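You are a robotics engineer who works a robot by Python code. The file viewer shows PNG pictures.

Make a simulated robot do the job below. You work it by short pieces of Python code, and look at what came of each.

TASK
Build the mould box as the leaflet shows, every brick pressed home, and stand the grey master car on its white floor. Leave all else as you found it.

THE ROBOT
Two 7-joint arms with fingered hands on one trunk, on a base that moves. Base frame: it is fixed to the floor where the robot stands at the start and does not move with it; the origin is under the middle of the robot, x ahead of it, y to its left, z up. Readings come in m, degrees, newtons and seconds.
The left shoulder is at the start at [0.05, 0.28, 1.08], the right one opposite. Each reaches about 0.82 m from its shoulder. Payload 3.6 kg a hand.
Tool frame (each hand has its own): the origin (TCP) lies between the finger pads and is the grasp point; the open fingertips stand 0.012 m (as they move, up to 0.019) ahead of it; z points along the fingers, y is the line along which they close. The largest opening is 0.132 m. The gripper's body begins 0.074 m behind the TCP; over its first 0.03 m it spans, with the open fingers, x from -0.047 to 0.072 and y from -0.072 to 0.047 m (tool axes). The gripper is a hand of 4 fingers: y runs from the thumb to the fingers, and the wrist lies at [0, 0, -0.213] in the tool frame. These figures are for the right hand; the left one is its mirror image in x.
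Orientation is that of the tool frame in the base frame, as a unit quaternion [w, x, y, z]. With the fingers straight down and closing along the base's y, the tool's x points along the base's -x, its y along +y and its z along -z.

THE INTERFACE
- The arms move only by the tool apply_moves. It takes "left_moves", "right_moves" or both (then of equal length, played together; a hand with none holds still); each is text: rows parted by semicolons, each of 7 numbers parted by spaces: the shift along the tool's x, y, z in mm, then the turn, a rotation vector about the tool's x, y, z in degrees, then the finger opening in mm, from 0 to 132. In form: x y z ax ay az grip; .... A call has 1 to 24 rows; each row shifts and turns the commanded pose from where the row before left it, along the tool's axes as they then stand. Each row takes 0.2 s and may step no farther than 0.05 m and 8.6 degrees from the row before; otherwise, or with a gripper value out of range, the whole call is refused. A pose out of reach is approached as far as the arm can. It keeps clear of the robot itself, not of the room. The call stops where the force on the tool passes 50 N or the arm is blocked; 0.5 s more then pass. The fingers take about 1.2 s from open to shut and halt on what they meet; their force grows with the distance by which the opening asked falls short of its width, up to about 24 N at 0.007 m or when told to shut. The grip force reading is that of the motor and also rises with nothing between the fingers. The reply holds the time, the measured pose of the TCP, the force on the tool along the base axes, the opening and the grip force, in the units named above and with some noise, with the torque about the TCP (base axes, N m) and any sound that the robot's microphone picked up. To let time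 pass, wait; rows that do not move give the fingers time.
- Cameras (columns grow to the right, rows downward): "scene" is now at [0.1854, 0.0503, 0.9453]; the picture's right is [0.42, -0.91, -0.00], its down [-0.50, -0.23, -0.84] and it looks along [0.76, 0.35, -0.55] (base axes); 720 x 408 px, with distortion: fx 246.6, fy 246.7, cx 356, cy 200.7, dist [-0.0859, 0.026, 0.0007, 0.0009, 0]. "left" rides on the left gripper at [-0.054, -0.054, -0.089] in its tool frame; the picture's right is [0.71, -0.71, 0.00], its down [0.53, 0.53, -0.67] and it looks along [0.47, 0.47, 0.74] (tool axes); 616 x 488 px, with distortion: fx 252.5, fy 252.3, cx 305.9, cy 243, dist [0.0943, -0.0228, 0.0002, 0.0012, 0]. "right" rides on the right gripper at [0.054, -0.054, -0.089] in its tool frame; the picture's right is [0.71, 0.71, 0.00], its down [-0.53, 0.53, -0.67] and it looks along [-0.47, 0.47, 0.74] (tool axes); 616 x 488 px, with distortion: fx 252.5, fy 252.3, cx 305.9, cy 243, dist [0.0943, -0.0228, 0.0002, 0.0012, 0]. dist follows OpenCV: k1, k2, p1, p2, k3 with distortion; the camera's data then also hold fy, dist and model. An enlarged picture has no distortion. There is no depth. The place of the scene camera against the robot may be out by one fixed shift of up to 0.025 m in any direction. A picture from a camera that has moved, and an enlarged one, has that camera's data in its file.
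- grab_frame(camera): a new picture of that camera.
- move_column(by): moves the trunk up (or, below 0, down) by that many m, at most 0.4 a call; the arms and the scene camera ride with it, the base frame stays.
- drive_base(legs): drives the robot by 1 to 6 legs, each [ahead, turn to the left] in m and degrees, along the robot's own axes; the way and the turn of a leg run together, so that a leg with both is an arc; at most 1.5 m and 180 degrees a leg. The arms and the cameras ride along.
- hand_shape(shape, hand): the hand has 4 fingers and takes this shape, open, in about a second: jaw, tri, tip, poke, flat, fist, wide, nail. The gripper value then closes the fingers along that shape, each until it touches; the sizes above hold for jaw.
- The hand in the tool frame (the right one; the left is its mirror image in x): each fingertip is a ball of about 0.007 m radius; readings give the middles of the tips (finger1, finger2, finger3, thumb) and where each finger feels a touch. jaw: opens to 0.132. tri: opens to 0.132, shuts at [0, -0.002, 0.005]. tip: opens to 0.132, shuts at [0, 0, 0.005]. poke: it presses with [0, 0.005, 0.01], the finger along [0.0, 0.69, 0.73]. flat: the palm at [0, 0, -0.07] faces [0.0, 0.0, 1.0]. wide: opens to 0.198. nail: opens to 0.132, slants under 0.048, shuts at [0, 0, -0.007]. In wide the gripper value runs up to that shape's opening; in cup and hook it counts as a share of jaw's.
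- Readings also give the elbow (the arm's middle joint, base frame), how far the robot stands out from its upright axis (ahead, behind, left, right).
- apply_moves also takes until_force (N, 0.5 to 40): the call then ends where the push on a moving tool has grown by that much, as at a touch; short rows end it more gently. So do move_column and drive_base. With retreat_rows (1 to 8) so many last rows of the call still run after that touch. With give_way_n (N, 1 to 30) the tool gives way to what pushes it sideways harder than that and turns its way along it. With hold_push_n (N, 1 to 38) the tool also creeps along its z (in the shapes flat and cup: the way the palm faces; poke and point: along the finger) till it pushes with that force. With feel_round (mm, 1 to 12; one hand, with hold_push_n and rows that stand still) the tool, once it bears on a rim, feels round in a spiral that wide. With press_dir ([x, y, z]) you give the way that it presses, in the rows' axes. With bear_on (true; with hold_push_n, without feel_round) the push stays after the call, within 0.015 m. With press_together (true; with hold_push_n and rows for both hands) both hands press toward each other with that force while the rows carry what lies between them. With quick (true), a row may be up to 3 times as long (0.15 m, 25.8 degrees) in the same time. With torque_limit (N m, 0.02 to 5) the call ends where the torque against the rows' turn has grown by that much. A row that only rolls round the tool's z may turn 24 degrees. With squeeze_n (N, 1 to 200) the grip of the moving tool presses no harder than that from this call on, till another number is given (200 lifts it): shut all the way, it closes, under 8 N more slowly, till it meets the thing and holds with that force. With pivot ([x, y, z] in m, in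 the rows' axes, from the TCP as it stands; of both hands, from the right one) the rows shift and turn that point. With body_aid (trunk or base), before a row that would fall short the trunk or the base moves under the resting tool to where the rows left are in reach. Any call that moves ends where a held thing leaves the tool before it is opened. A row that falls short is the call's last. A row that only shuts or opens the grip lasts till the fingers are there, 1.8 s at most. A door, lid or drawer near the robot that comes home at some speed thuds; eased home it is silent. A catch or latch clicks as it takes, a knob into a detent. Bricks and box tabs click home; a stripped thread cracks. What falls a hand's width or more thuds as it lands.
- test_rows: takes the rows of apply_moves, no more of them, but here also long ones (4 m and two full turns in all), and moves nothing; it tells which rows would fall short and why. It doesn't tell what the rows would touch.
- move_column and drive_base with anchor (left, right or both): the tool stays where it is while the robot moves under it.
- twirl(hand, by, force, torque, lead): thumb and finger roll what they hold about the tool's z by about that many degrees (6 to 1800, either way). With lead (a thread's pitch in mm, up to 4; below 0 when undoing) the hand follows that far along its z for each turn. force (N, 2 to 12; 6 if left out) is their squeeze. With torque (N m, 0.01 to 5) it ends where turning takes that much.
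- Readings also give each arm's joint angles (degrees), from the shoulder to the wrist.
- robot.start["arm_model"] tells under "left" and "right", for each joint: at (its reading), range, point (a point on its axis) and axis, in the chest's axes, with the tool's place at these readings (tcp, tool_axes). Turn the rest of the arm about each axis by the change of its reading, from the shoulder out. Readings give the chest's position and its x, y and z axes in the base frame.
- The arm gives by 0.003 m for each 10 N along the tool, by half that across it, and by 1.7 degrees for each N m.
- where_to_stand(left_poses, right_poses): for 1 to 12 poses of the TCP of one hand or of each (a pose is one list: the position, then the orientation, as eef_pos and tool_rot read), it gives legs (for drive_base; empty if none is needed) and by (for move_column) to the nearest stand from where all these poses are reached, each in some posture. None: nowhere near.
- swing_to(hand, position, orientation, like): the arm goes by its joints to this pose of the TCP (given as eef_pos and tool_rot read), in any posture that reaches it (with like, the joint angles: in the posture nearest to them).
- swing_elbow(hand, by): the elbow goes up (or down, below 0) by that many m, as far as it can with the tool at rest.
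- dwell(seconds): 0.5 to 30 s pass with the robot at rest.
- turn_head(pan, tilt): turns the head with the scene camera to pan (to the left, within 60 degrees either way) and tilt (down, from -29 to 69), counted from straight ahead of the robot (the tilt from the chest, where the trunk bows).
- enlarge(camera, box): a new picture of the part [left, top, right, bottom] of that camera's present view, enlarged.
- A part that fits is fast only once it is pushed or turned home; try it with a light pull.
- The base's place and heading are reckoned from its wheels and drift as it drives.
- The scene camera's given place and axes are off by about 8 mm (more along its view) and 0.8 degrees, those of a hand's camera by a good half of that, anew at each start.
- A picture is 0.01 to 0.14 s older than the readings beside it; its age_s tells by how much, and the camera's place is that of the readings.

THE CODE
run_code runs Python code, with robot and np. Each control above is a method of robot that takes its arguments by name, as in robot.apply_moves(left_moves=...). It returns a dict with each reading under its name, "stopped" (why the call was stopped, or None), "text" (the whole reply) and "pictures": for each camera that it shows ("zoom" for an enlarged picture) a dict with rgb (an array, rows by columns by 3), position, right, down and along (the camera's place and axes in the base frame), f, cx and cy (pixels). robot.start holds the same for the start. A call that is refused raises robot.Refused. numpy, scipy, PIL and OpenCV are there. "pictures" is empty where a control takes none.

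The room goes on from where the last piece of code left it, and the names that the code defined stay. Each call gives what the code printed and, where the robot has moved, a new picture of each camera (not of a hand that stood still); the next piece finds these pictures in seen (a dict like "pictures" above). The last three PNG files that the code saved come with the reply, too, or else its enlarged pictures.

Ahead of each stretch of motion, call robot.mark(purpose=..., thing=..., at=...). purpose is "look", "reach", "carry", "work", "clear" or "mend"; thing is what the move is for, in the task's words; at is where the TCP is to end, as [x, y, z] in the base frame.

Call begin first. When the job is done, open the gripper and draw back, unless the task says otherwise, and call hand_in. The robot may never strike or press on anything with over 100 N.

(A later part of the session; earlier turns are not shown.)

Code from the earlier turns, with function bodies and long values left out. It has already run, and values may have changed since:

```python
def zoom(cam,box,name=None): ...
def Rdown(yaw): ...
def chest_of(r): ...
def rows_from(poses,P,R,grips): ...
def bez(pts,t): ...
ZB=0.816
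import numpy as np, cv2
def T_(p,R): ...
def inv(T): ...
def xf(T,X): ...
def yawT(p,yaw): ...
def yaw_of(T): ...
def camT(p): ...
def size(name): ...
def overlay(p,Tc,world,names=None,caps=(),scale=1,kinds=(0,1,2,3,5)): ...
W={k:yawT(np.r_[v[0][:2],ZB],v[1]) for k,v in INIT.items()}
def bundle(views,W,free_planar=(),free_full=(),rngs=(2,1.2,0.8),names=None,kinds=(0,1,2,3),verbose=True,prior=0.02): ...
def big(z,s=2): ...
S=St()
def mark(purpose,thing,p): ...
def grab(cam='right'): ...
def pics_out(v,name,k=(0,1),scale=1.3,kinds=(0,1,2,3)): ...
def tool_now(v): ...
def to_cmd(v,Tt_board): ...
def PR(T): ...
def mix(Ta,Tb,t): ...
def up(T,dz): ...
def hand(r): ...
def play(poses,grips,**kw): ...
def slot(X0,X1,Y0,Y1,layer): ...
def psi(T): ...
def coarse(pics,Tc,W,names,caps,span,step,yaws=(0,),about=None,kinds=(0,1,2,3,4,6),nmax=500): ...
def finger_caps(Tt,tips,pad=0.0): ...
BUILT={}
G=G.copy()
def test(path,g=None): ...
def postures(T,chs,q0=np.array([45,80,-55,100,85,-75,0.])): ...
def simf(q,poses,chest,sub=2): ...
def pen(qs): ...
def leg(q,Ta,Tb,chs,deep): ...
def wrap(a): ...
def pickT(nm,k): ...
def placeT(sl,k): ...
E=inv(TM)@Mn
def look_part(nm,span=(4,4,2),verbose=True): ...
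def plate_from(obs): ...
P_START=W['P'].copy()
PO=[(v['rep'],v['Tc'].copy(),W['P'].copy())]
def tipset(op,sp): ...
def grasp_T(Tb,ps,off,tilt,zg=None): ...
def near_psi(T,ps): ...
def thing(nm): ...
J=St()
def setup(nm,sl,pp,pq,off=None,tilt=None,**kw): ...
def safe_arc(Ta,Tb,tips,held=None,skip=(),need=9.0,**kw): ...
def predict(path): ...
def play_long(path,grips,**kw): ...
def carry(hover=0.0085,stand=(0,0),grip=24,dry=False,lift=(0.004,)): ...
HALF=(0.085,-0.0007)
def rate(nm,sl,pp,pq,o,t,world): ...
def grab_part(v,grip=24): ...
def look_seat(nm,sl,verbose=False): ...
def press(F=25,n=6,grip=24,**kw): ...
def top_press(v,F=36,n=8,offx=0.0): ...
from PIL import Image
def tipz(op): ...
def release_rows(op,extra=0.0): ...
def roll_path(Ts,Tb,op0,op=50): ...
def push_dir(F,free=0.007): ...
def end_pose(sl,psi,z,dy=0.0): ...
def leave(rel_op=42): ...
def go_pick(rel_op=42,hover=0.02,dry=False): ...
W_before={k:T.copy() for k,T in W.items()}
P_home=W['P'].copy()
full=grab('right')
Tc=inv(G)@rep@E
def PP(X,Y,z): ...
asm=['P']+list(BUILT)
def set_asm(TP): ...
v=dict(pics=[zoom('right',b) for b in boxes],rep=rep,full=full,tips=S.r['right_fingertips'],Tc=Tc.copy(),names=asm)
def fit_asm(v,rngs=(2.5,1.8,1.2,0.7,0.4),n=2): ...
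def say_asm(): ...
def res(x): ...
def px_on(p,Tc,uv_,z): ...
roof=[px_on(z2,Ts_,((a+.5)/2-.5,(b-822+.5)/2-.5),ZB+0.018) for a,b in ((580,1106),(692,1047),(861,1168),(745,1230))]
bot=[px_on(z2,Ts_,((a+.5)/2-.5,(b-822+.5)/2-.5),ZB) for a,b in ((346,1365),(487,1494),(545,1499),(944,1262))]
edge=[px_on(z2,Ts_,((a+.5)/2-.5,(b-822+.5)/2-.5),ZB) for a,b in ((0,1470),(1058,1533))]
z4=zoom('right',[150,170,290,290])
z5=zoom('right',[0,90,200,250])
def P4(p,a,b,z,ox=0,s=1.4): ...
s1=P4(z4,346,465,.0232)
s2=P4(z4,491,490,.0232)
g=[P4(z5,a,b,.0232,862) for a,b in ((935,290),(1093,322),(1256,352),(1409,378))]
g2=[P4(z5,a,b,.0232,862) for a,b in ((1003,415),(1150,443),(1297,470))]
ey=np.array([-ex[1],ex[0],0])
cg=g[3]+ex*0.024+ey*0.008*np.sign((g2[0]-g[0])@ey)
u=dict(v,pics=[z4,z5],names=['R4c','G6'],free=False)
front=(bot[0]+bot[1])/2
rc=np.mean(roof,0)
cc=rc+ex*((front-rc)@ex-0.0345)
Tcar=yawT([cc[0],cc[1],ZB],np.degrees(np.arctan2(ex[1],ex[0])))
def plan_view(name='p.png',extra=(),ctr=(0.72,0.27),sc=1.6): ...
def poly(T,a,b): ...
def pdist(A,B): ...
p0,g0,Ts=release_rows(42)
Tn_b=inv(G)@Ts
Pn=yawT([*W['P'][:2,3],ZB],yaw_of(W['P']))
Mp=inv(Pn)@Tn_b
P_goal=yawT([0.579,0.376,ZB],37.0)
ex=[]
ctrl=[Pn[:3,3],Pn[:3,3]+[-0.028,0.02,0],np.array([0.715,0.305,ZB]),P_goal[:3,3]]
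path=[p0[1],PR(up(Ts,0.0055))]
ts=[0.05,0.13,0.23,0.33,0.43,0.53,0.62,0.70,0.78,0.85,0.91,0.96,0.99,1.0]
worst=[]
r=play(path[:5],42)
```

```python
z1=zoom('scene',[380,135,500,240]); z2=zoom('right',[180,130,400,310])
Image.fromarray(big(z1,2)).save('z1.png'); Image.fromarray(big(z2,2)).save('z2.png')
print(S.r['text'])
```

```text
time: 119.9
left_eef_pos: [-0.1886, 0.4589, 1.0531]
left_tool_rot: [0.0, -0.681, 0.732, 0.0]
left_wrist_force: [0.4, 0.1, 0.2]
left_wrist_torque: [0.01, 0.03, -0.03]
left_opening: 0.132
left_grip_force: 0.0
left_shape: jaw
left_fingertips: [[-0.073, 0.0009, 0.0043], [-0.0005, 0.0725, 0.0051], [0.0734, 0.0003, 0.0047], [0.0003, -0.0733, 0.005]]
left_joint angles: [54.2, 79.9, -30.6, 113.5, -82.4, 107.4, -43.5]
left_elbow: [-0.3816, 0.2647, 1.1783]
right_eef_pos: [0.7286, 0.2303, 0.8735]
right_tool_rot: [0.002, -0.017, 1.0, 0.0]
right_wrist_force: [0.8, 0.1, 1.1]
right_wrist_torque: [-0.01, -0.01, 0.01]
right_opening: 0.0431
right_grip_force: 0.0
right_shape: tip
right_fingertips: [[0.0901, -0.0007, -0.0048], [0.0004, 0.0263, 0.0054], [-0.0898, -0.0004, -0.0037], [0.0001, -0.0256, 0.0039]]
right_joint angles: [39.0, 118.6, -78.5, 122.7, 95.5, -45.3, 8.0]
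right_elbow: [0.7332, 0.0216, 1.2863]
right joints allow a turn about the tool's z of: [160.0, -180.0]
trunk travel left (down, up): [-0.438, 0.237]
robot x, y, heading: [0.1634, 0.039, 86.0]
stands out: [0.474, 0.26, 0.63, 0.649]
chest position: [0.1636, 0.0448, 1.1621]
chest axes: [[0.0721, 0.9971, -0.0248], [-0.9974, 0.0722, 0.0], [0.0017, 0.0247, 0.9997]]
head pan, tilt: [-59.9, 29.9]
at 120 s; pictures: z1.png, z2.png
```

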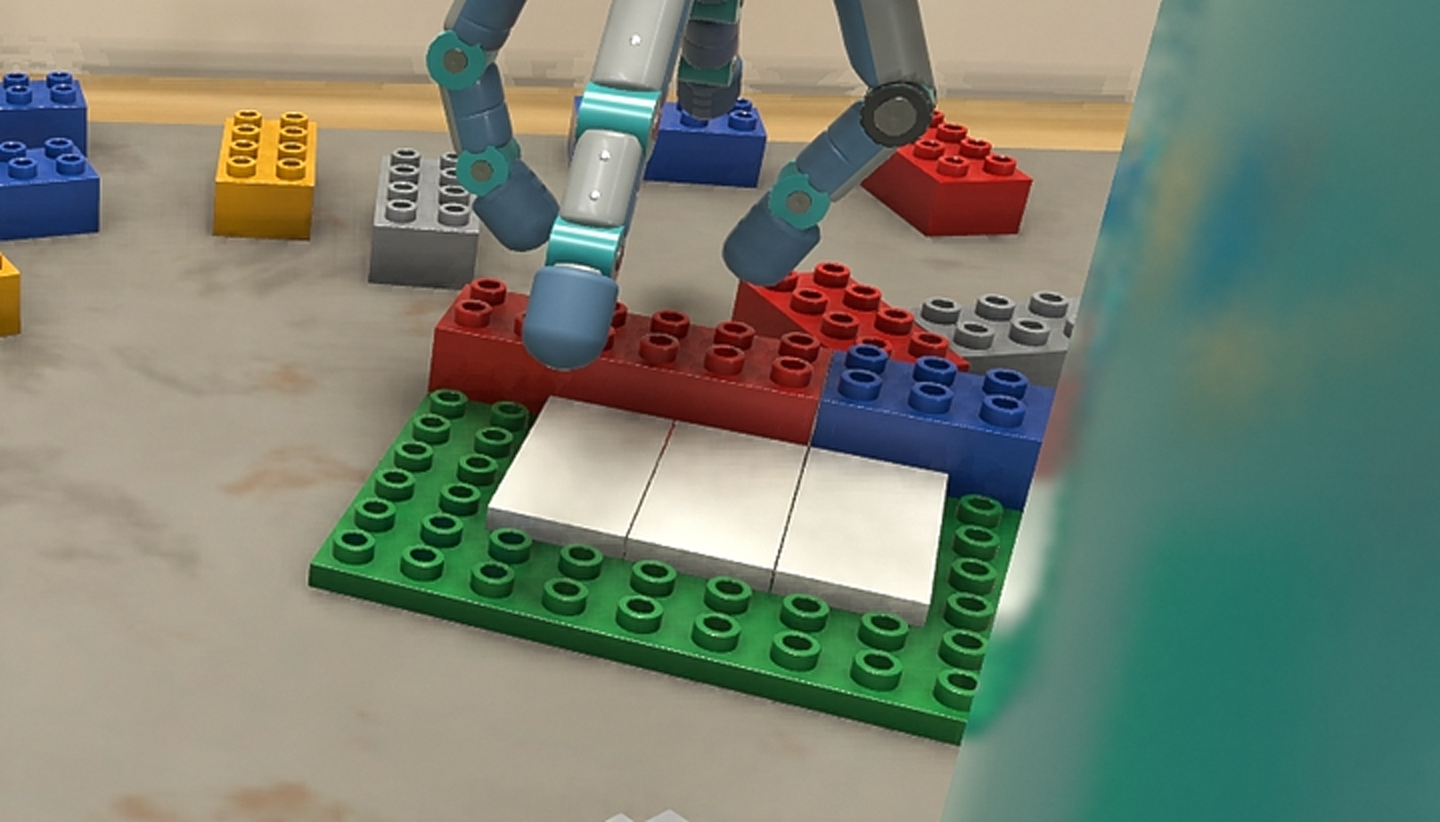

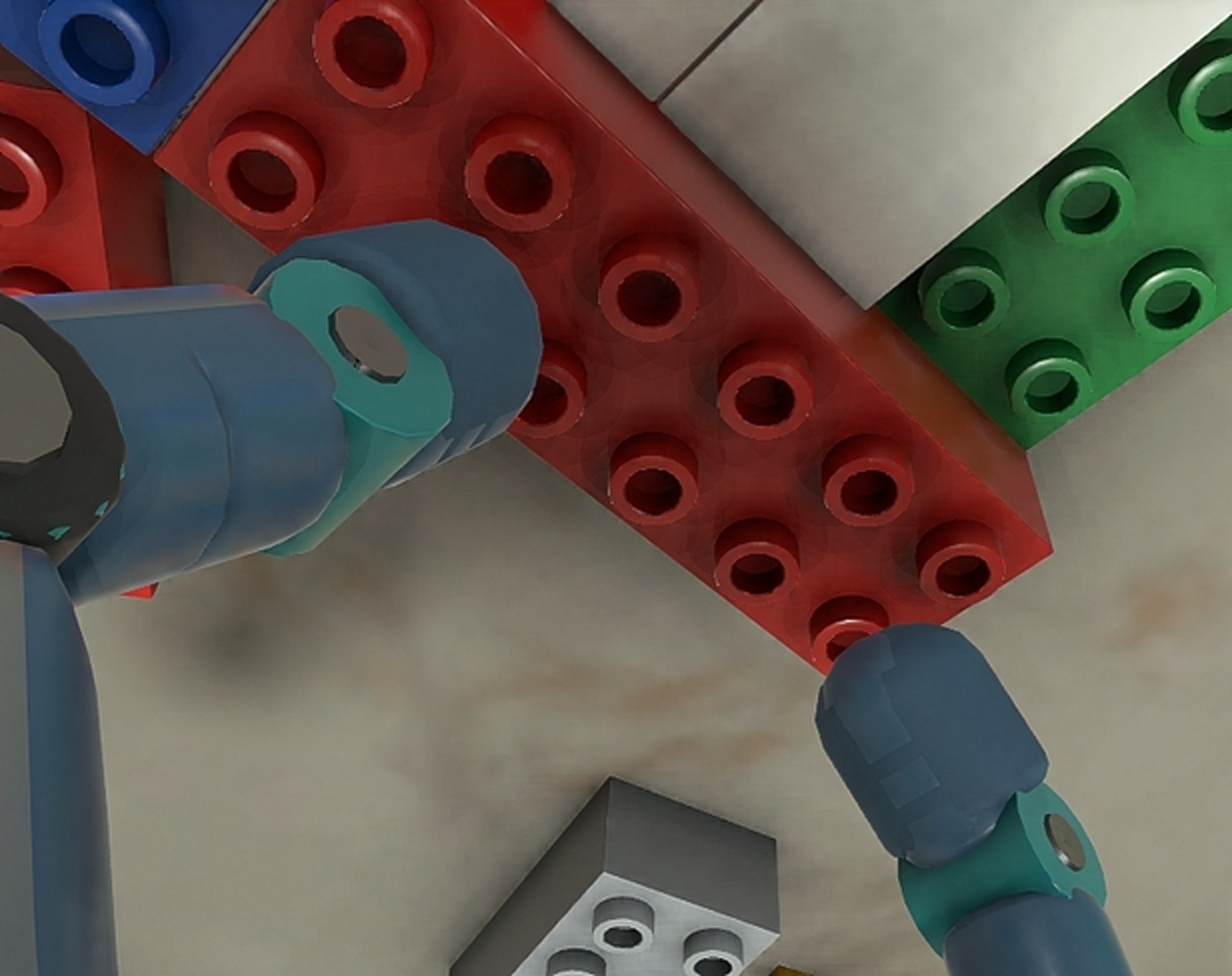

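```python
def look_plate(span=(4,4,2),yaws=(-1,0,1),move=True,verbose=True):
    full=grab('right'); boxes=[[170,70,440,284],[170,190,440,404],[0,0,330,260],[290,0,616,260]]
    near=['P']+list(BUILT)
    v=dict(pics=[zoom('right',b) for b in boxes],rep=camT(full),full=full,tips=S.r['right_fingertips'],names=near)
    v['Tc']=inv(G)@v['rep']@E; v['caps']=finger_caps(tool_now(v),v['tips'])
    D,s=coarse(v['pics'],v['Tc'],W,near,v['caps'],span,1.0,yaws=yaws,about=tool_now(v)[:3,3],nmax=350); v['Tc']=inv(D)@v['Tc']
    bundle([v],W,rngs=(1.3,0.9,0.6,0.4),kinds=(0,1,2,3,4,6),verbose=verbose); PO.append((v['rep'],v['Tc'].copy(),W['P'].copy()))
    if move:
        old=W['P'].copy(); plate_from(PO[-1:]); v['Tc']=W['P']@inv(old)@v['Tc']
    v['caps']=finger_caps(tool_now(v),v['tips']); return v
full=grab('right'); Tc=inv(G)@camT(full)@E
a=px_on(z2,Tc,(1053/2,550/2),ZB+.0256); b=px_on(z2,Tc,(155/2,157/2),ZB+.0256); print(np.linalg.norm(a-b))
c_=px_on(z2,Tc,(869/2,309/2),ZB+.0128)
yw=np.degrees(np.arctan2(*(a-b)[1::-1]))-np.degrees(np.arctan2(32,96)); Tq=yawT([0,0,0],yw); Tq[:3,3]=(a+b)/2-Tq[:3,:3]@np.array(PP(3,7,25.6)); set_asm(Tq)
v=look_plate(); say_asm()
u=dict(v,names=['R4c','G6'],free=False); D,s_=coarse(v['pics'],v['Tc'],W,['R4c'],v['caps'],(4,4,0),0.8,yaws=(-3,0,3),about=W['R4c'][:3,3]); W['R4c']=D@W['R4c']
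bundle([u],W,free_planar=['R4c','G6'],rngs=(1.8,1.2,.7,.4),kinds=(0,1,2,3,4,6))
for k in ('R4c','G6'): print(k,np.round(W[k][:3,3]*1e3,1),'%.1f'%yaw_of(W[k]))
Image.fromarray(overlay(full,v['Tc'],W,caps=v['caps'],scale=1.8,kinds=(0,1,2,3))).save('a.png')
print('tool in slot frame',np.round((inv(W['R6a'])@tool_now(v))[:3,3]*1e3,1))
```

```text
0.10037980291163796
fit px: {'P': (0.55, 623), 'T4b': (0.15, 152), 'T4c': (0.12, 50), 'T4a': (0.1, 117), 'B4a': (0.43, 343), 'R6a': (0.33, 1053)}
plate [698.6 202.5 816. ] yaw 90.5 slopes [0. 0.] corners [(0, 0, 0.0), (0, 8, 0.0), (10, 0, 0.0), (10, 8, 0.0)]
fit px: {'R4c': (0.38, 122), 'G6': (0.3, 210)}
R4c [800.4 186.  816. ] 36.2
G6 [827.4 126.6 816. ] -55.6
tool in slot frame [ 1.8  4.5 52.8]
at 120 s; pictures: a.png
```

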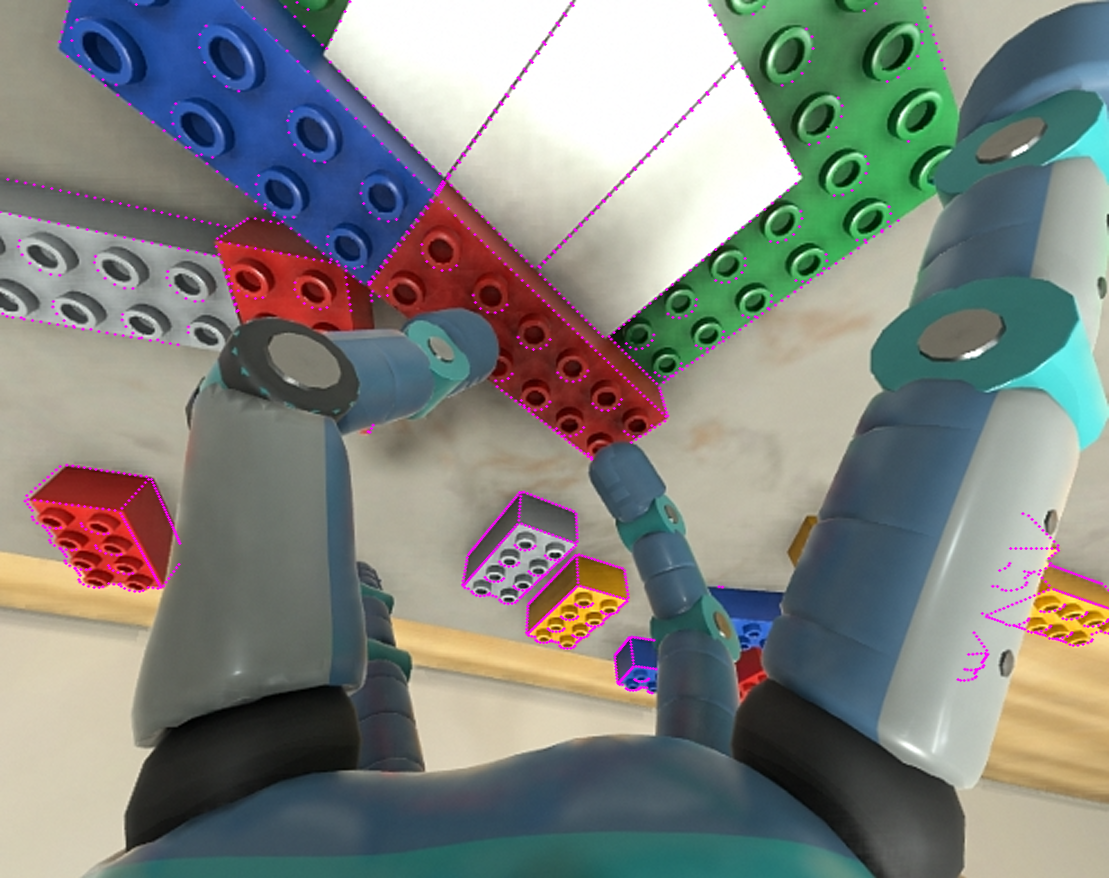

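```python
Pn=W['P'].copy(); Mp=inv(Pn)@T_((Pn@J.sl if False else Pn@BUILT['R6a'])[:3,3]+[0,0,0.0325],Rdown(yaw_of(Pn)))
Tc_=to_cmd(v,Pn@Mp); h=S.cmd[2,3]-Tc_[2,3]
ctrl=[Pn[:3,3],Pn[:3,3]+[-0.004,0.03,0],np.array([0.705,0.31,ZB]),P_goal[:3,3]]
ts=[0.04,0.12,0.24,0.37,0.49,0.59,0.68,0.76,0.83,0.89,0.94,0.975,0.995,1.0]; worst=[]; slide=[]
for t in ts:
    k=np.clip((t-0.08)/0.88,0,1); k=0.7*k+0.3*(3*k*k-2*k**3); Pk=yawT(bez(ctrl,t),yaw_of(Pn)+(37-yaw_of(Pn))*k)
    T=G@Pk@Mp; T[2,3]=Tc_[2,3]; slide.append(T)
    A=poly(Pk,.08,.064); ds=sorted([(round(pdist(A,poly(W[n],size(n)[2][0]/2,.016))),n) for n in W if n not in asm]+[(round(pdist(A,poly(Tcar,.0345,.0145))),'car')])
    worst.append((t,ds[0]))
print(worst); print(rows_from([PR(T) for T in slide],*PR(Tc_),[50]*len(slide)))
assert min(w[1][0] for w in worst[3:])>15
mark('mend','green base plate',slide[-1][:3,3])
r=play([PR(up(Tc_,h*k)) for k in (0.55,0.25,0.08,0)],50); hand(r)
v=look_plate(span=(2,2,2),yaws=(0,),verbose=False); print('tool in slot frame',np.round((inv(W['R6a'])@tool_now(v))[:3,3]*1e3,1))
```

```text
[(0.04, (3, 'R4c')), (0.12, (5, 'R4c')), (0.24, (11, 'R4c')), (0.37, (26, 'R4c')), (0.49, (31, 'G4b')), (0.59, (36, 'G4b')), (0.68, (30, 'Y6')), (0.76, (27, 'Y6')), (0.83, (22, 'Y6')), (0.89, (22, 'Y6')), (0.94, (25, 'Y6')), (0.975, (30, 'Y6')), (0.995, (26, 'R4a')), (1.0, (24, 'R4a'))]
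0.64 4.29 -0.00 -0.042 -0.127 0.240 50.0; -0.40 7.41 0.00 0.000 0.000 1.799 50.0; -1.51 10.65 0.00 0.000 0.000 6.410 50.0; 2.37 12.96 0.00 0.000 0.000 8.215 50.0; 8.64 11.58 0.00 0.000 0.000 8.233 50.0; 13.24 7.47 0.00 0.000 0.000 6.975 50.0; 16.92 3.57 0.00 0.000 0.000 6.116 50.0; 18.93 -0.41 0.00 0.000 0.000 5.135 50.0; 19.33 -3.79 0.00 0.000 0.000 4.142 50.0; 18.42 -6.17 0.00 0.000 0.000 3.213 50.0; 16.51 -7.38 0.00 0.000 0.000 2.392 50.0; 12.45 -5.93 0.00 0.000 0.000 0.876 50.0; 7.58 -3.45 0.00 0.000 0.000 0.000 50.0; 1.92 -0.90 0.00 0.000 0.000 0.000 50.0
t 121.1 pos [0.7331, 0.2283, 0.8507] off [-0.1 -0.9  0.2] F [0.1, 0.3, -0.3] Tq [0.02, -0.03, 0.01] open 0.05 grip 0.2 q [37, 116, -80, 120, 94, -43, 8] | []
t 121.1 open 0.05 grip 0.2 tips [[95.9, -0.4, -8.3], [-0.4, 31.2, 5.3], [-95.8, 0.0, -9.1], [-0.5, -30.7, 4.8]] touch None
tool in slot frame [ 0.1 -0.8 32.1]
at 121 s; pictures: scene, right, 558_zoom.png, 559_zoom.png, 560_zoom.png
```

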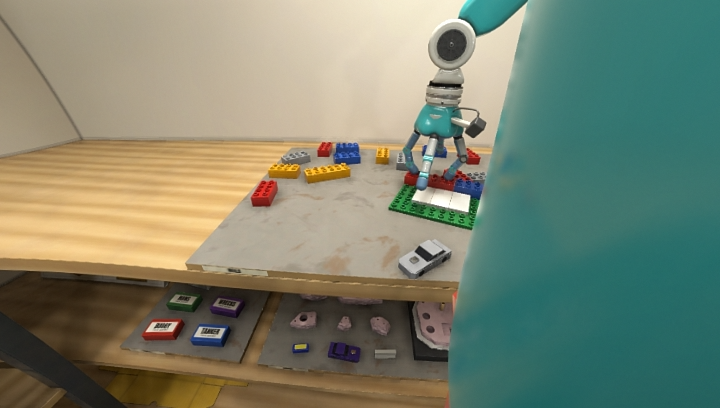

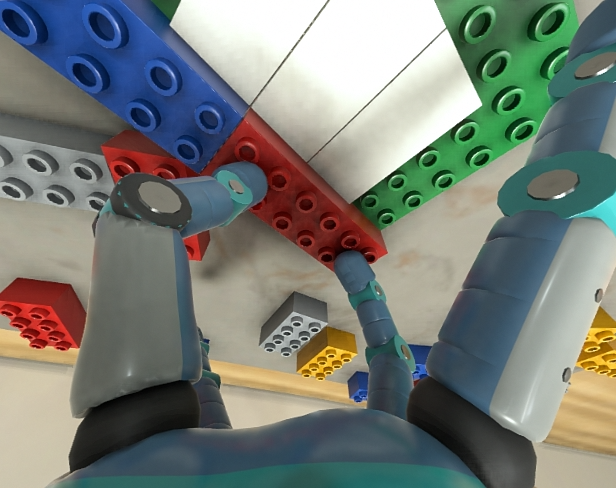

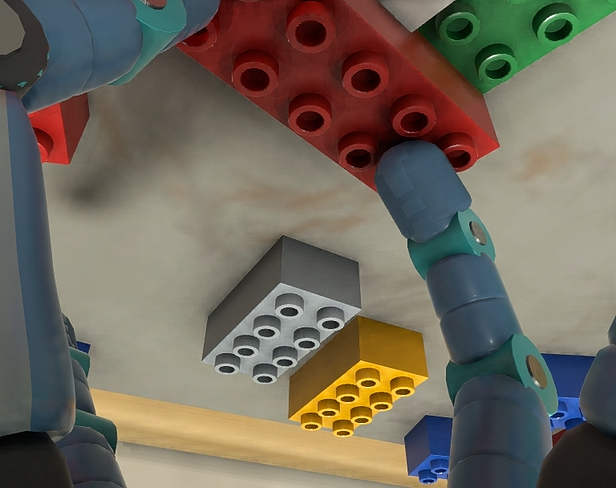

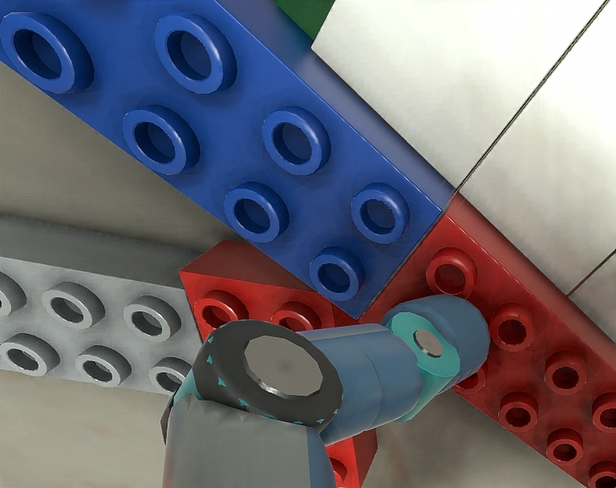

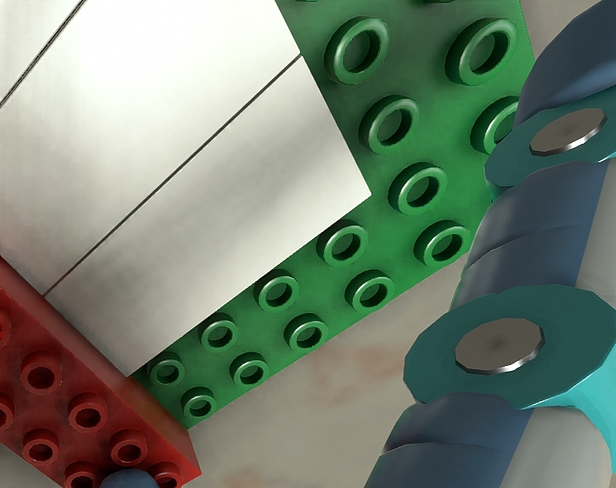

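```python
r=play([PR(S.cmd)]+[PR(T) for T in slide]+[PR(slide[-1])],50,hold_push_n=4); hand(r)
set_asm(P_goal.copy()); v=look_plate(span=(5,5,2),yaws=(-2,-1,0,1,2)); say_asm()
print('tool in slot frame',np.round((inv(W['R6a'])@tool_now(v))[:3,3]*1e3,1))
Image.fromarray(overlay(v['full'],v['Tc'],W,caps=v['caps'],scale=1.8,kinds=(0,1,2,3))).save('a.png')
```

```text
t 124.7 pos [0.618, 0.3502, 0.8511] off [0.2 0.6 0.6] F [1.7, 0.4, 3.5] Tq [0.02, 0.01, -0.01] open 0.0497 grip 0.1 q [48, 92, -69, 120, 82, -65, 90] | ['right_touch: [-, [-0.0009, 0.0327, 0.0124], -, [0.0052, -0.0349, 0.0092]]']
t 124.7 open 0.0497 grip 0.1 tips [[95.9, -0.4, -8.3], [0.5, 32.2, 4.6], [-95.8, 0.0, -9.1], [-0.5, -30.7, 4.8]] touch [None, [-0.0009, 0.0327, 0.0124], None, [0.0052, -0.0349, 0.0092]]
fit px: {'P': (0.37, 544), 'T4b': (0.13, 146), 'T4c': (0.27, 52), 'T4a': (0.19, 112), 'B4a': (0.73, 296), 'R6a': (0.33, 929)}
plate [579.1 375.9 816. ] yaw 38.0 slopes [0. 0.] corners [(0, 0, 0.0), (0, 8, 0.0), (10, 0, 0.0), (10, 8, 0.0)]
tool in slot frame [ 0.5  0.5 31.3]
at 125 s; pictures: scene, right, a.png
```

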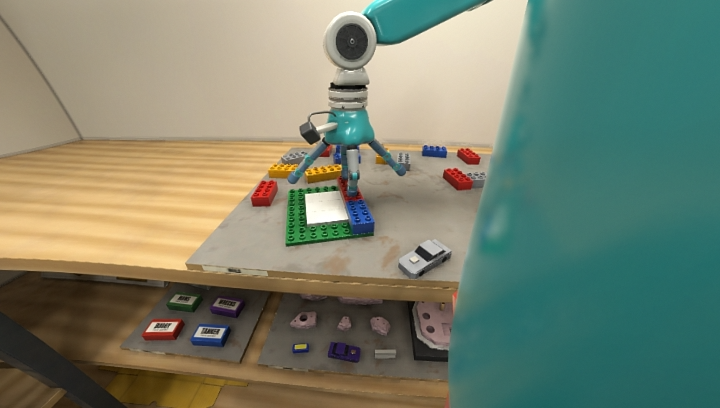

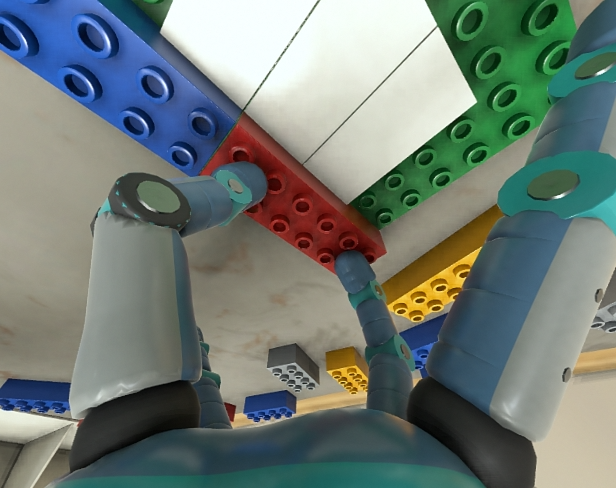

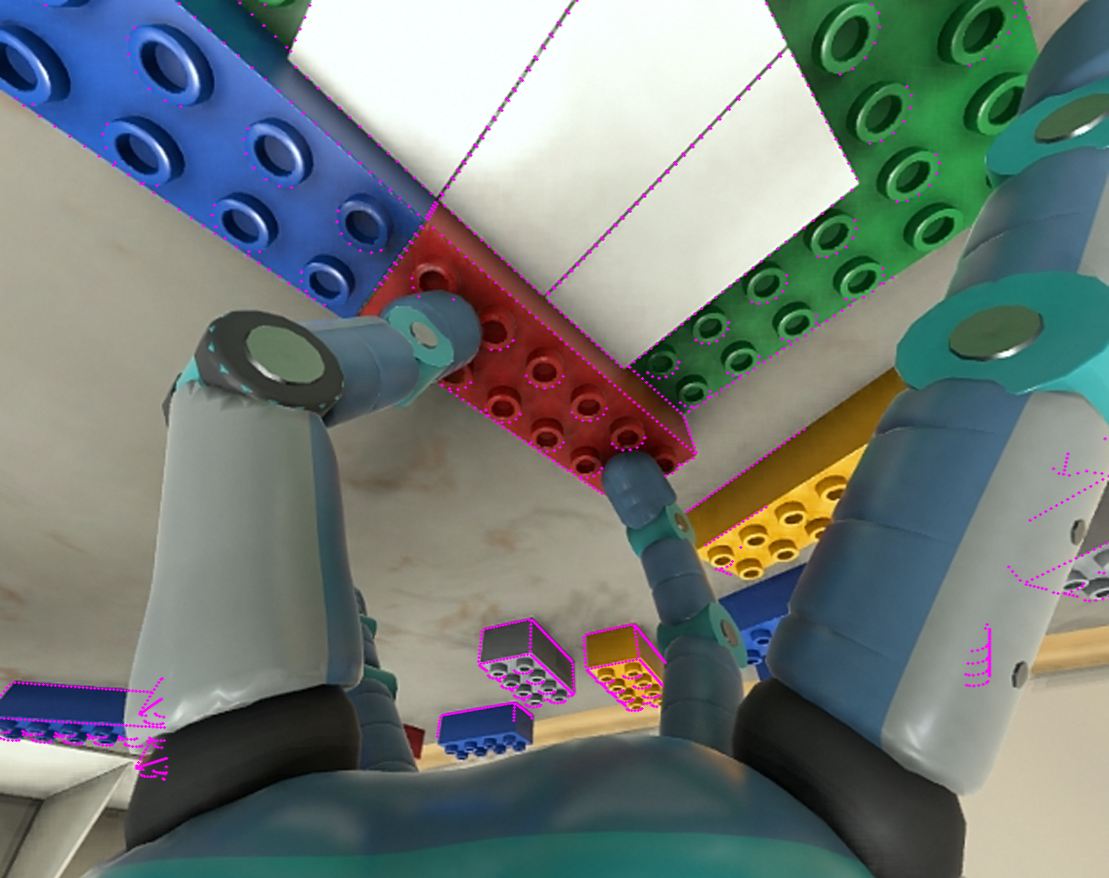

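```python
import time
def beam2(q0,T0,chs,steps,used=(),width=14,rule=None):
    B=[(0.0,np.array(q0,float),T0,tuple(used),[])]; cache={}
    for si,(cl,sl) in enumerate(steps):
        N=[]
        def add(c,q2,Tq,us,hist,rec):
            if cl[1]!='6': N.append((c,q2,Tq,us,hist+[rec])); return
            for d in (-90,90):
                Te=T_(Tq[:3,3]+[0,0,0.010],Rdown(psi(Tq)+d)); qs,e=simf(q2,[PR(mix(Tq,Te,k)) for k in (.2,.4,.6,.8,1)],chs)
                N.append((c+pen(qs)*2+max(0,e-0.001)*3e4,qs[-1],Te,us,hist+[rec+('roll',d)]))
        for c,q,T,us,hist in B:
            for nm in [k for k in W if k[:2]==cl and k not in us]:
                if rule and not rule(nm,us,sl): continue
                if nm=='B6a':
                    for j in (0,1):
                        Tq=placeT(sl,j)
                        if (sl,j) not in cache: cache[sl,j]=postures(Tq,chs)[0]
                        for j3 in (-100,-80,-60):
                            q2=cache[sl,j][np.argmin(abs(cache[sl,j][:,2]-j3))]; add(c+60+pen(q2[None])*2,q2,Tq,us+(nm,),hist,(nm,137,round(psi(Tq)),'swing',q2.round().astype(int).tolist(),0,0))
                    continue
                for k in (0,1):
                    Tp=pickT(nm,k)
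                    if abs(wrap(psi(Tp)-psi(T)))>150: continue
                    q1,c1=leg(q,T,Tp,chs,0.003); c1+=abs(wrap(psi(Tp)-psi(T)))*0.05
                    for j in (0,1):
                        Tq=placeT(sl,j)
                        if abs(wrap(psi(Tp)-psi(Tq)))>150: continue
                        q2,c2=leg(q1,Tp,Tq,chs,0.013); c2+=abs(wrap(psi(Tp)-psi(Tq)))*0.05
                        add(c+c1+c2,q2,Tq,us+(nm,),hist,(nm,round(psi(Tp)),round(psi(Tq)),q1.round().astype(int).tolist(),q2.round().astype(int).tolist(),round(c1),round(c2)))
        N.sort(key=lambda x:x[0]); B=[];seen_=set();cnt={}
        for x in N:
            key=(frozenset(x[3]),round(psi(x[2])/20),round(x[1][2]/8)); fs=frozenset(x[3])
            if key in seen_ or cnt.get(fs,0)>=4: continue
            seen_.add(key);B.append(x);cnt[fs]=cnt.get(fs,0)+1
            if len(B)>=width: break
    return B[0]
def rule1(nm,us,sl):
    if nm=='R4b' and 'B4b' not in us: return False
    if nm[:2]=='R4' and sl==(0,4,0,2,0) and 'R4a' not in us and nm!='R4a': return False
    return True
def rule2(nm,us,sl): return rule1(nm,us,sl) and not(nm=='R4c' and 'G6' not in us)
STEPS2=[('R4',(0,2,2,6,0)),('B4',(8,10,2,6,0)),('R4',(0,4,0,2,0)),('B6',(4,10,0,2,0)),('Y6',(2,8,6,8,1)),('Y4',(0,2,4,8,1)),('G4',(8,10,4,8,1)),('G6',(2,8,0,2,1)),('G4',(0,2,0,4,1)),('Y4',(8,10,0,4,1)),('B6',(4,10,6,8,2)),('R4',(0,4,6,8,2)),('B4',(0,2,2,6,2)),('R4',(8,10,2,6,2)),('R6',(0,6,0,2,2)),('B4',(6,10,0,2,2))]
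t0=time.time(); b=beam2(S.r['right_joint angles'],S.cmd,chest_of(S.r),STEPS2,used=tuple(BUILT),width=10,rule=rule2)
print(b[0],time.time()-t0)
for s_,h_ in zip(STEPS2,b[4]): print(s_[1],h_)
for o in (-20,-16,-12,-10,-8,8,10,12,16): print(o,rate('R4c',(0,2,2,6,0),near_psi(W['R4c'],126),near_psi(W['P']@slot(0,2,2,6,0),38),o,0,W))
```

```text
Traceback (most recent call last):
  File "code119", line 43, in <module>
    t0=time.time(); b=beam2(S.r['right_joint angles'],S.cmd,chest_of(S.r),STEPS2,used=tuple(BUILT),width=10,rule=rule2)
                      ~~~~~^^^^^^^^^^^^^^^^^^^^^^^^^^^^^^^^^^^^^^^^^^^^^^^^^^^^^^^^^^^^^^^^^^^^^^^^^^^^^^^^^^^^^^^^^^^^
  File "code119", line 19, in beam2
    q2=cache[sl,j][np.argmin(abs(cache[sl,j][:,2]-j3))]; add(c+60+pen(q2[None])*2,q2,Tq,us+(nm,),hist,(nm,137,round(psi(Tq)),'swing',q2.round().astype(int).tolist(),0,0))
                                 ~~~~~~~~~~~^^^^^
TypeError: 'NoneType' object is not subscriptable
at 125 s; pictures: none, as the robot has not moved
```

```python
_postures=postures
def postures(T,chs,q0=None):
    for q_ in ([q0] if q0 is not None else [])+[np.array([45,80,-55,100,85,-75,j7]) for j7 in (0.,120.,-120.)]:
        a,e=_postures(T,chs,q_)
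        if a is not None and len(a): return a,e
    return np.array([[45,80,-55,100,85,-75,170.]]),1
t0=time.time(); b=beam2(S.r['right_joint angles'],S.cmd,chest_of(S.r),STEPS2,used=tuple(BUILT),width=10,rule=rule2)
print(b[0],time.time()-t0)
for s_,h_ in zip(STEPS2,b[4]): print(s_[1],h_)
for o in (-20,-16,-12,-10,-8,8,10,12,16): print(o,rate('R4c',(0,2,2,6,0),near_psi(W['R4c'],126),near_psi(W['P']@slot(0,2,2,6,0),38),o,0,W))
```

```text
760.8006616505647 13.824916124343872
(0, 2, 2, 6, 0) ('R4d', -58, 39, [31, 105, -90, 68, 139, -47, 94], [52, 82, -70, 107, 83, -69, 85], 22, 31)
(8, 10, 2, 6, 0) ('B4c', 41, 39, [51, 79, -68, 69, 96, -69, 45], [50, 80, -72, 131, 71, -72, 112], 8, 16)
(0, 4, 0, 2, 0) ('R4a', 120, 129, [61, 64, -73, 91, 83, -74, 6], [58, 74, -73, 105, 82, -71, 1], 13, 4)
(4, 10, 0, 2, 0) ('B6a', 137, 129, 'swing', [61, 74, -80, 120, 77, -70, 18], 0, 0, 'roll', -90)
(2, 8, 6, 8, 1) ('Y6', 49, 129, [54, 80, -72, 90, 90, -67, 58], [51, 93, -73, 126, 81, -65, 5], 6, 10, 'roll', 90)
(0, 2, 4, 8, 1) ('Y4b', 110, 39, [49, 90, -79, 72, 107, -60, -34], [59, 89, -79, 112, 88, -64, 83], 13, 13)
(8, 10, 4, 8, 1) ('G4b', -74, 39, [49, 100, -86, 87, 108, -52, 152], [57, 89, -80, 137, 74, -67, 111], 13, 14)
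(2, 8, 0, 2, 1) ('G6', 35, 129, [47, 122, -109, 109, 111, -30, 30], [64, 77, -79, 116, 82, -70, 11], 24, 26, 'roll', 90)
(0, 2, 0, 4, 1) ('G4a', -116, -141, [66, 57, -79, 43, 99, -73, -160], [66, 79, -82, 105, 88, -67, -93], 37, 19)
(8, 10, 0, 4, 1) ('Y4a', -158, -141, [67, 64, -81, 70, 94, -69, -99], [67, 77, -85, 129, 77, -69, -65], 9, 8)
(4, 10, 6, 8, 2) ('B6b', 154, 129, [62, 129, -132, 101, 126, -29, -115], [48, 94, -66, 134, 80, -68, 11], 32, 34, 'roll', 90)
(0, 4, 6, 8, 2) ('R4c', 127, 129, [36, 118, -90, 112, 103, -34, -45], [49, 93, -66, 117, 87, -68, -6], 18, 26)
(0, 2, 2, 6, 2) ('B4b', 32, 39, [58, 61, -67, 26, 97, -76, 27], [55, 85, -68, 110, 87, -72, 85], 59, 21)
(8, 10, 2, 6, 2) ('R4b', -67, 39, [60, 59, -68, 34, 89, -71, 139], [55, 84, -70, 134, 78, -74, 112], 38, 28)
(0, 6, 0, 2, 2) ('R6b', 25, 129, [60, 117, -134, 80, 152, -36, -8], [65, 78, -77, 111, 86, -72, 4], 67, 44, 'roll', 90)
(6, 10, 0, 2, 2) ('B4d', -165, -51, [44, 96, -90, 60, 129, -55, -149], [65, 76, -77, 125, 81, -74, -159], 16, 34)
-20 (13.1, {'pick': (8.9, 'G6', 3), 'down': (5.1, 'R6a', 3), 'home': (0.9, 'T4b', 3), 'off': (2.9, 'T4b', 3)})
-16 (13.379999999999999, {'pick': (4.9, 'G6', 3), 'down': (6.3, 'T4b', 3), 'home': (0.9, 'T4b', 3), 'off': (2.9, 'T4b', 3)})
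-12 (10.66, {'pick': (1.0, 'G6', 3), 'down': (6.3, 'T4b', 3), 'home': (0.9, 'T4b', 3), 'off': (2.9, 'T4b', 3)})
-10 (4.8, {'pick': (-1.0, 'G6', 3), 'down': (6.3, 'T4b', 3), 'home': (0.9, 'T4b', 3), 'off': (2.9, 'T4b', 3)})
-8 (-0.7599999999999993, {'pick': (-2.9, 'G6', 3), 'down': (6.3, 'T4b', 3), 'home': (0.9, 'T4b', 3), 'off': (2.9, 'T4b', 3)})
8 (-41.56, {'pick': (-7.8, 'G6', 3), 'down': (-3.1, 'R6a', 2), 'home': (-4.3, 'R6a', 2), 'off': (-4.0, 'R6a', 2)})
10 (-103.9, None)
12 (-104.9, None)
16 (-104.9, None)
at 125 s; pictures: none, as the robot has not moved
```

```python
PLAN2=list(zip([s_[1] for s_ in STEPS2],b[4]))
def lift_off(h=0.016):
    """after a press from above: straight up with the opening unchanged"""
    p0,g0,Ts=release_rows(S.grip); mark('clear',thing(J.nm),Ts[:3,3]+[0,0,h])
    r=play([p0[1],PR(up(Ts,h*0.35)),PR(up(Ts,h))],S.grip); hand(r); S.free=True
    v=look_plate(span=(3,3,3),yaws=(0,),verbose=False); say_asm(); print('tool over slot',np.round((inv(W['P']@J.sl)@tool_now(v))[:3,3]*1e3,1)); return v
def leave(rel_op=42):
    if getattr(S,'free',False): return [],[],S.cmd.copy()
    assert 10<S.grip<45
    p0,g0,Ts=release_rows(rel_op)
    return p0+[PR(up(Ts,0.005))],g0+[rel_op],up(Ts,0.005)
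def go_pick(rel_op=42,hover=0.02,dry=False):
    Tg=G@grasp_T(W[J.nm],J.pp,J.off,J.tilt); Th=up(Tg,hover)
    p0,g0,Ts=leave(rel_op)
    path,h,c=safe_arc(Ts,Th,tipset(J.op,HALF),a0=0.011,a1=0.008)
    pr=predict(p0+path+[PR(Tg)]); print('arc h %.3f clear %.1f rows %d'%(h,c,len(path)),pr)
    if dry: return
    t=test((p0+path+[PR(Tg)])[-24:],J.op)
    if not t.startswith('every'): print(t); return None
    mark('reach',thing(J.nm),Tg[:3,3])
    r=play_long(p0+path,g0+[J.op]*len(path)); S.free=False
    if r['stopped'] or np.linalg.norm(r['right_wrist_force'])>4: print('UNEXPECTED'); return None
    return look_part(J.nm)
J.nm='R6a'; J.sl=BUILT['R6a']
v=lift_off(0.014)
setup('R4d',(0,2,2,6,0),-58,39); print(J.pp,J.pq)
for o in (-4,0,4): print(o,rate('R4d',(0,2,2,6,0),J.pp,J.pq,o,J.tilt,W))
go_pick(dry=True)
```

```text
t 125.7 pos [0.6187, 0.3505, 0.868] off [0.6 0.4 0.9] F [-0.8, -0.9, 0.6] Tq [0.0, -0.01, 0.03] open 0.0485 grip 0.0 q [49, 94, -68, 121, 85, -66, 89] | []
t 125.7 open 0.0485 grip 0.0 tips [[95.9, -0.4, -8.3], [0.5, 32.2, 4.6], [-95.8, 0.0, -9.1], [0.6, -32.0, 6.6]] touch None
plate [579.4 375.7 816. ] yaw 37.7 slopes [0. 0.] corners [(0, 0, 0.0), (0, 8, 0.0), (10, 0, 0.0), (10, 8, 0.0)]
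tool over slot [ 1.1  0.8 48.4]
R4d (0, 2, 2, 6, 0) 301 398 off 0 tilt 0 score 14.5 {'pick': (10.5, 'board', 0), 'down': (4.7, 'R6a', 2), 'home': (0.9, 'T4b', 3), 'off': (2.9, 'T4b', 3)}
300.60452012229734 397.6626661174901
-4 (14.22, {'pick': (10.5, 'board', 0), 'down': (6.3, 'T4b', 3), 'home': (0.9, 'T4b', 3), 'off': (2.9, 'T4b', 3)})
0 (14.5, {'pick': (10.5, 'board', 0), 'down': (4.7, 'R6a', 2), 'home': (0.9, 'T4b', 3), 'off': (2.9, 'T4b', 3)})
4 (7.22, {'pick': (10.5, 'board', 0), 'down': (0.8, 'R6a', 2), 'home': (-0.8, 'R4a', 0), 'off': (-0.1, 'R6a', 2)})
arc h 0.879 clear 21.0 rows 14 ([31, 106, -89, 68, 139, -48, 95], 'least margin 23 (j4)', 'err 0.5')
at 126 s; pictures: scene, right, 575_zoom.png, 576_zoom.png, 577_zoom.png
```

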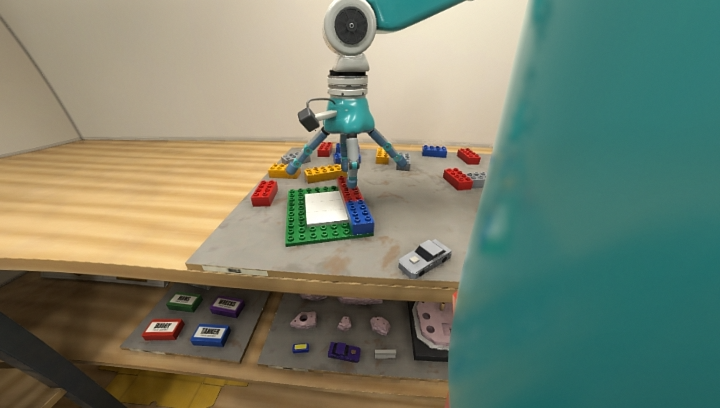

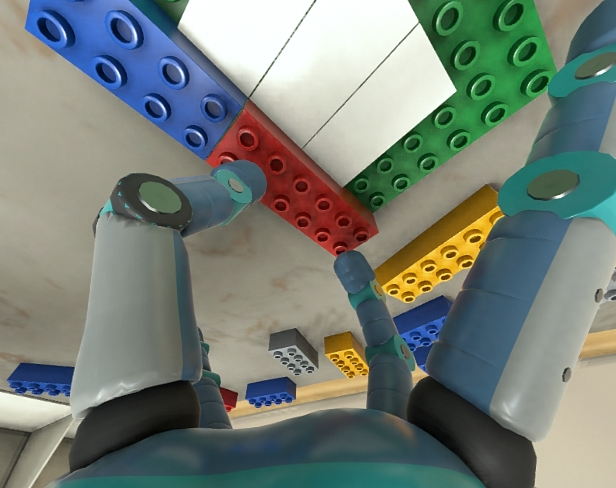

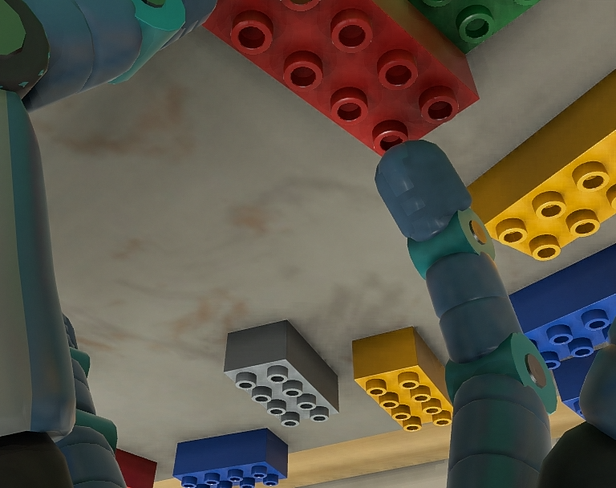

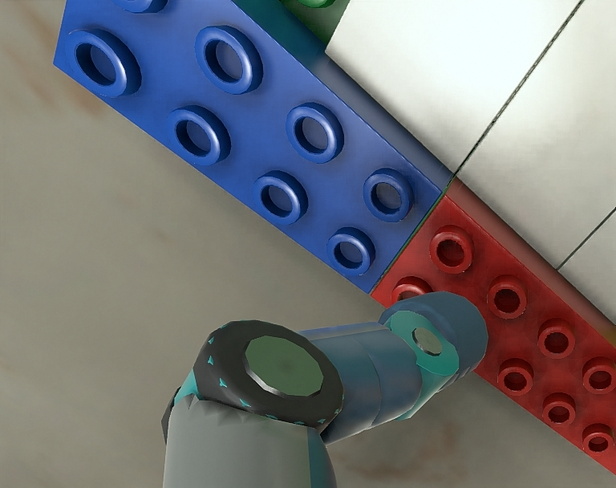

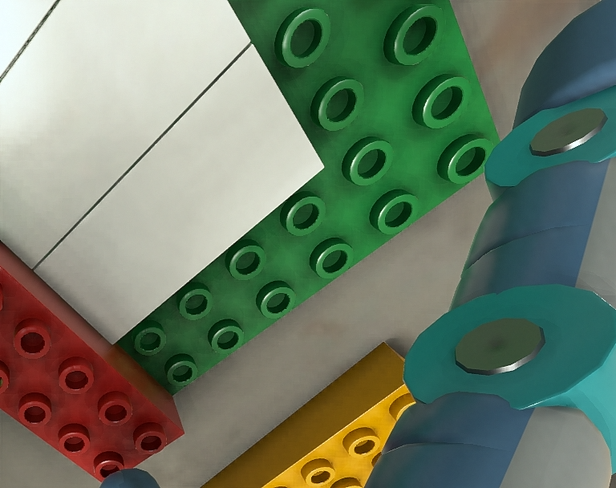

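```python
J.off=-0.003
v=go_pick()
if v: pics_out(v,'a.png',k=(0,),scale=1.0)
```

```text
arc h 0.879 clear 21.0 rows 14 ([31, 106, -89, 69, 139, -47, 95], 'least margin 23 (j4)', 'err 0.5')
t 129.0 pos [0.9466, 0.1685, 0.8553] off [-0.2 -1.8  0.5] F [0.5, -0.2, -0.5] Tq [0.02, 0.0, 0.0] open 0.0411 grip 0.0 q [29, 109, -86, 72, 139, -49, 95] | []
fit px: {'R4d': (0.34, 309)}
R4d seen off by [1.3 2.2 0.4] yaw 0.23 in tool ([6.75, -2.77, 42.62], 'yaw -0.29', 'zaxis deg', [0.16, -0.23])
at 129 s; pictures: scene, right, a.png
```

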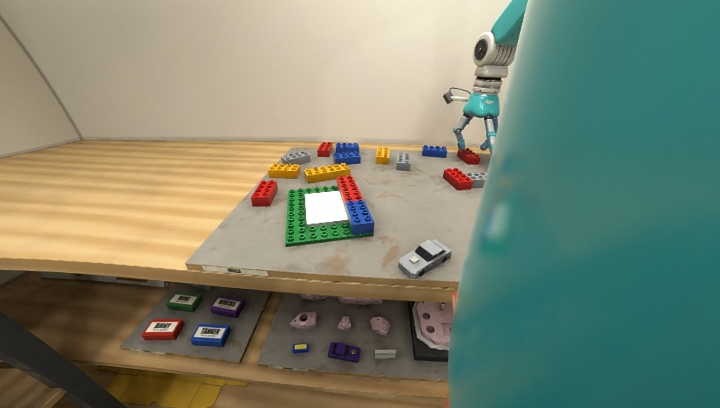

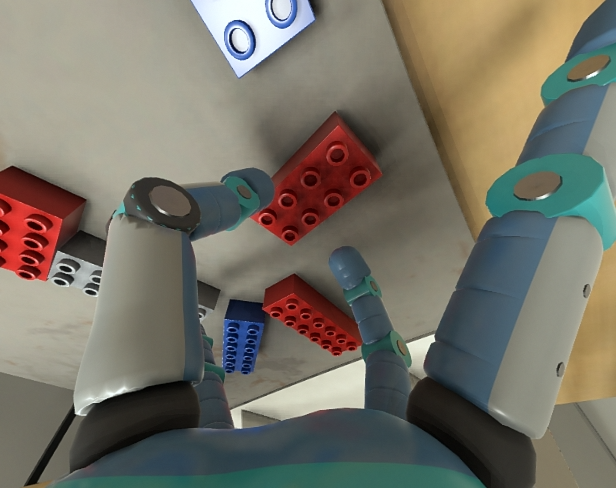

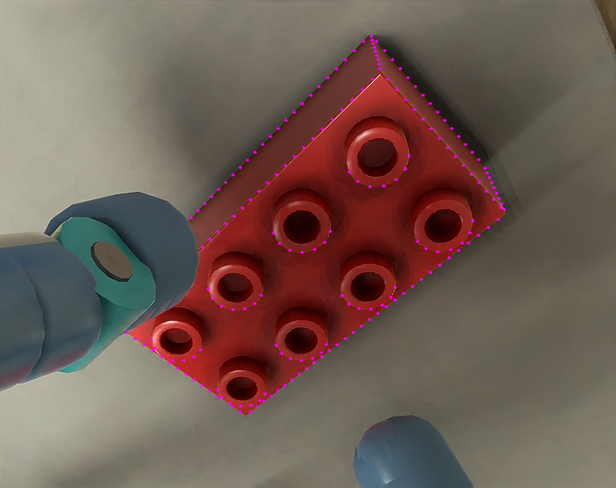

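```python
v=grab_part(v)
if v: v=carry(stand=(0.001,0.004))
```

```text
t 131.2 pos [0.947, 0.1747, 0.8356] off [-1.6 -0.1  0.9] F [0.5, -0.2, 0.6] Tq [0.01, 0.02, 0.0] open 0.0306 grip 22.4 q [28, 106, -86, 69, 138, -48, 96] | ['right_touch: [-, [0.0, 0.016, 0.0042], -, [0.0005, -0.0151, 0.0043]]']
t 131.2 open 0.0306 grip 22.4 tips [[87.6, -0.4, -2.6], [-0.6, 20.7, 3.8], [-83.8, 0.5, 0.6], [0.1, -18.9, 2.7]] touch [None, [0.0, 0.016, 0.0042], None, [0.0005, -0.0151, 0.0043]]
fit px: {'R4d': (0.65, 300)}
R4d seen off by [1.  4.3 2.2] yaw -0.31 in tool ([3.62, -0.11, 20.31], 'yaw -0.06', 'zaxis deg', [0.01, 0.37])
arc h 0.899 clear 17.9 rows 18 ([48, 80, -67, 106, 81, -69, 85], 'least margin 26 (j5)', 'err 0.6')
t 135.1 pos [0.6158, 0.4097, 0.848] off [1.8 1.3 0.5] F [0.0, 0.4, -0.1] Tq [-0.02, 0.0, 0.0] open 0.0306 grip 22.2 q [50, 82, -66, 108, 83, -70, 86] | ['right_touch: [-, [-0.0005, 0.0159, 0.0042], -, [-0.0002, -0.0162, 0.0044]]']
t 135.1 open 0.0306 grip 22.2 tips [[79.1, -0.9, 2.9], [-0.6, 20.7, 3.8], [-83.8, 0.5, 0.6], [0.1, -18.9, 2.7]] touch [None, [-0.0005, 0.0159, 0.0042], None, [-0.0002, -0.0162, 0.0044]]
coarse [ 0. -1.  0.] 0.693 0.854
fit px: {'P': (0.41, 510), 'R6a': (0.36, 279), 'T4b': (0.2, 205), 'T4a': (0.13, 101), 'B4a': (0.28, 76), 'T4c': (0.21, 33)}
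fit px: {'R4d': (0.37, 750)}
held moved by ([-0.4, -0.0, -0.5], [0.25, 1.01, -0.39])
vision-cmd ([2.1, 1.6, -0.2], [0.16, -0.04, -0.2]) in tool ([3.17, -0.09, 20.76], 'yaw 0.32', 'zaxis deg', [1.02, 0.63])
R4d vs slot: mm [ 3.55 -3.75  7.84] yaw -0.59 tilt [ 0.91 -0.12]
at 135 s; pictures: scene, right, a.png
```

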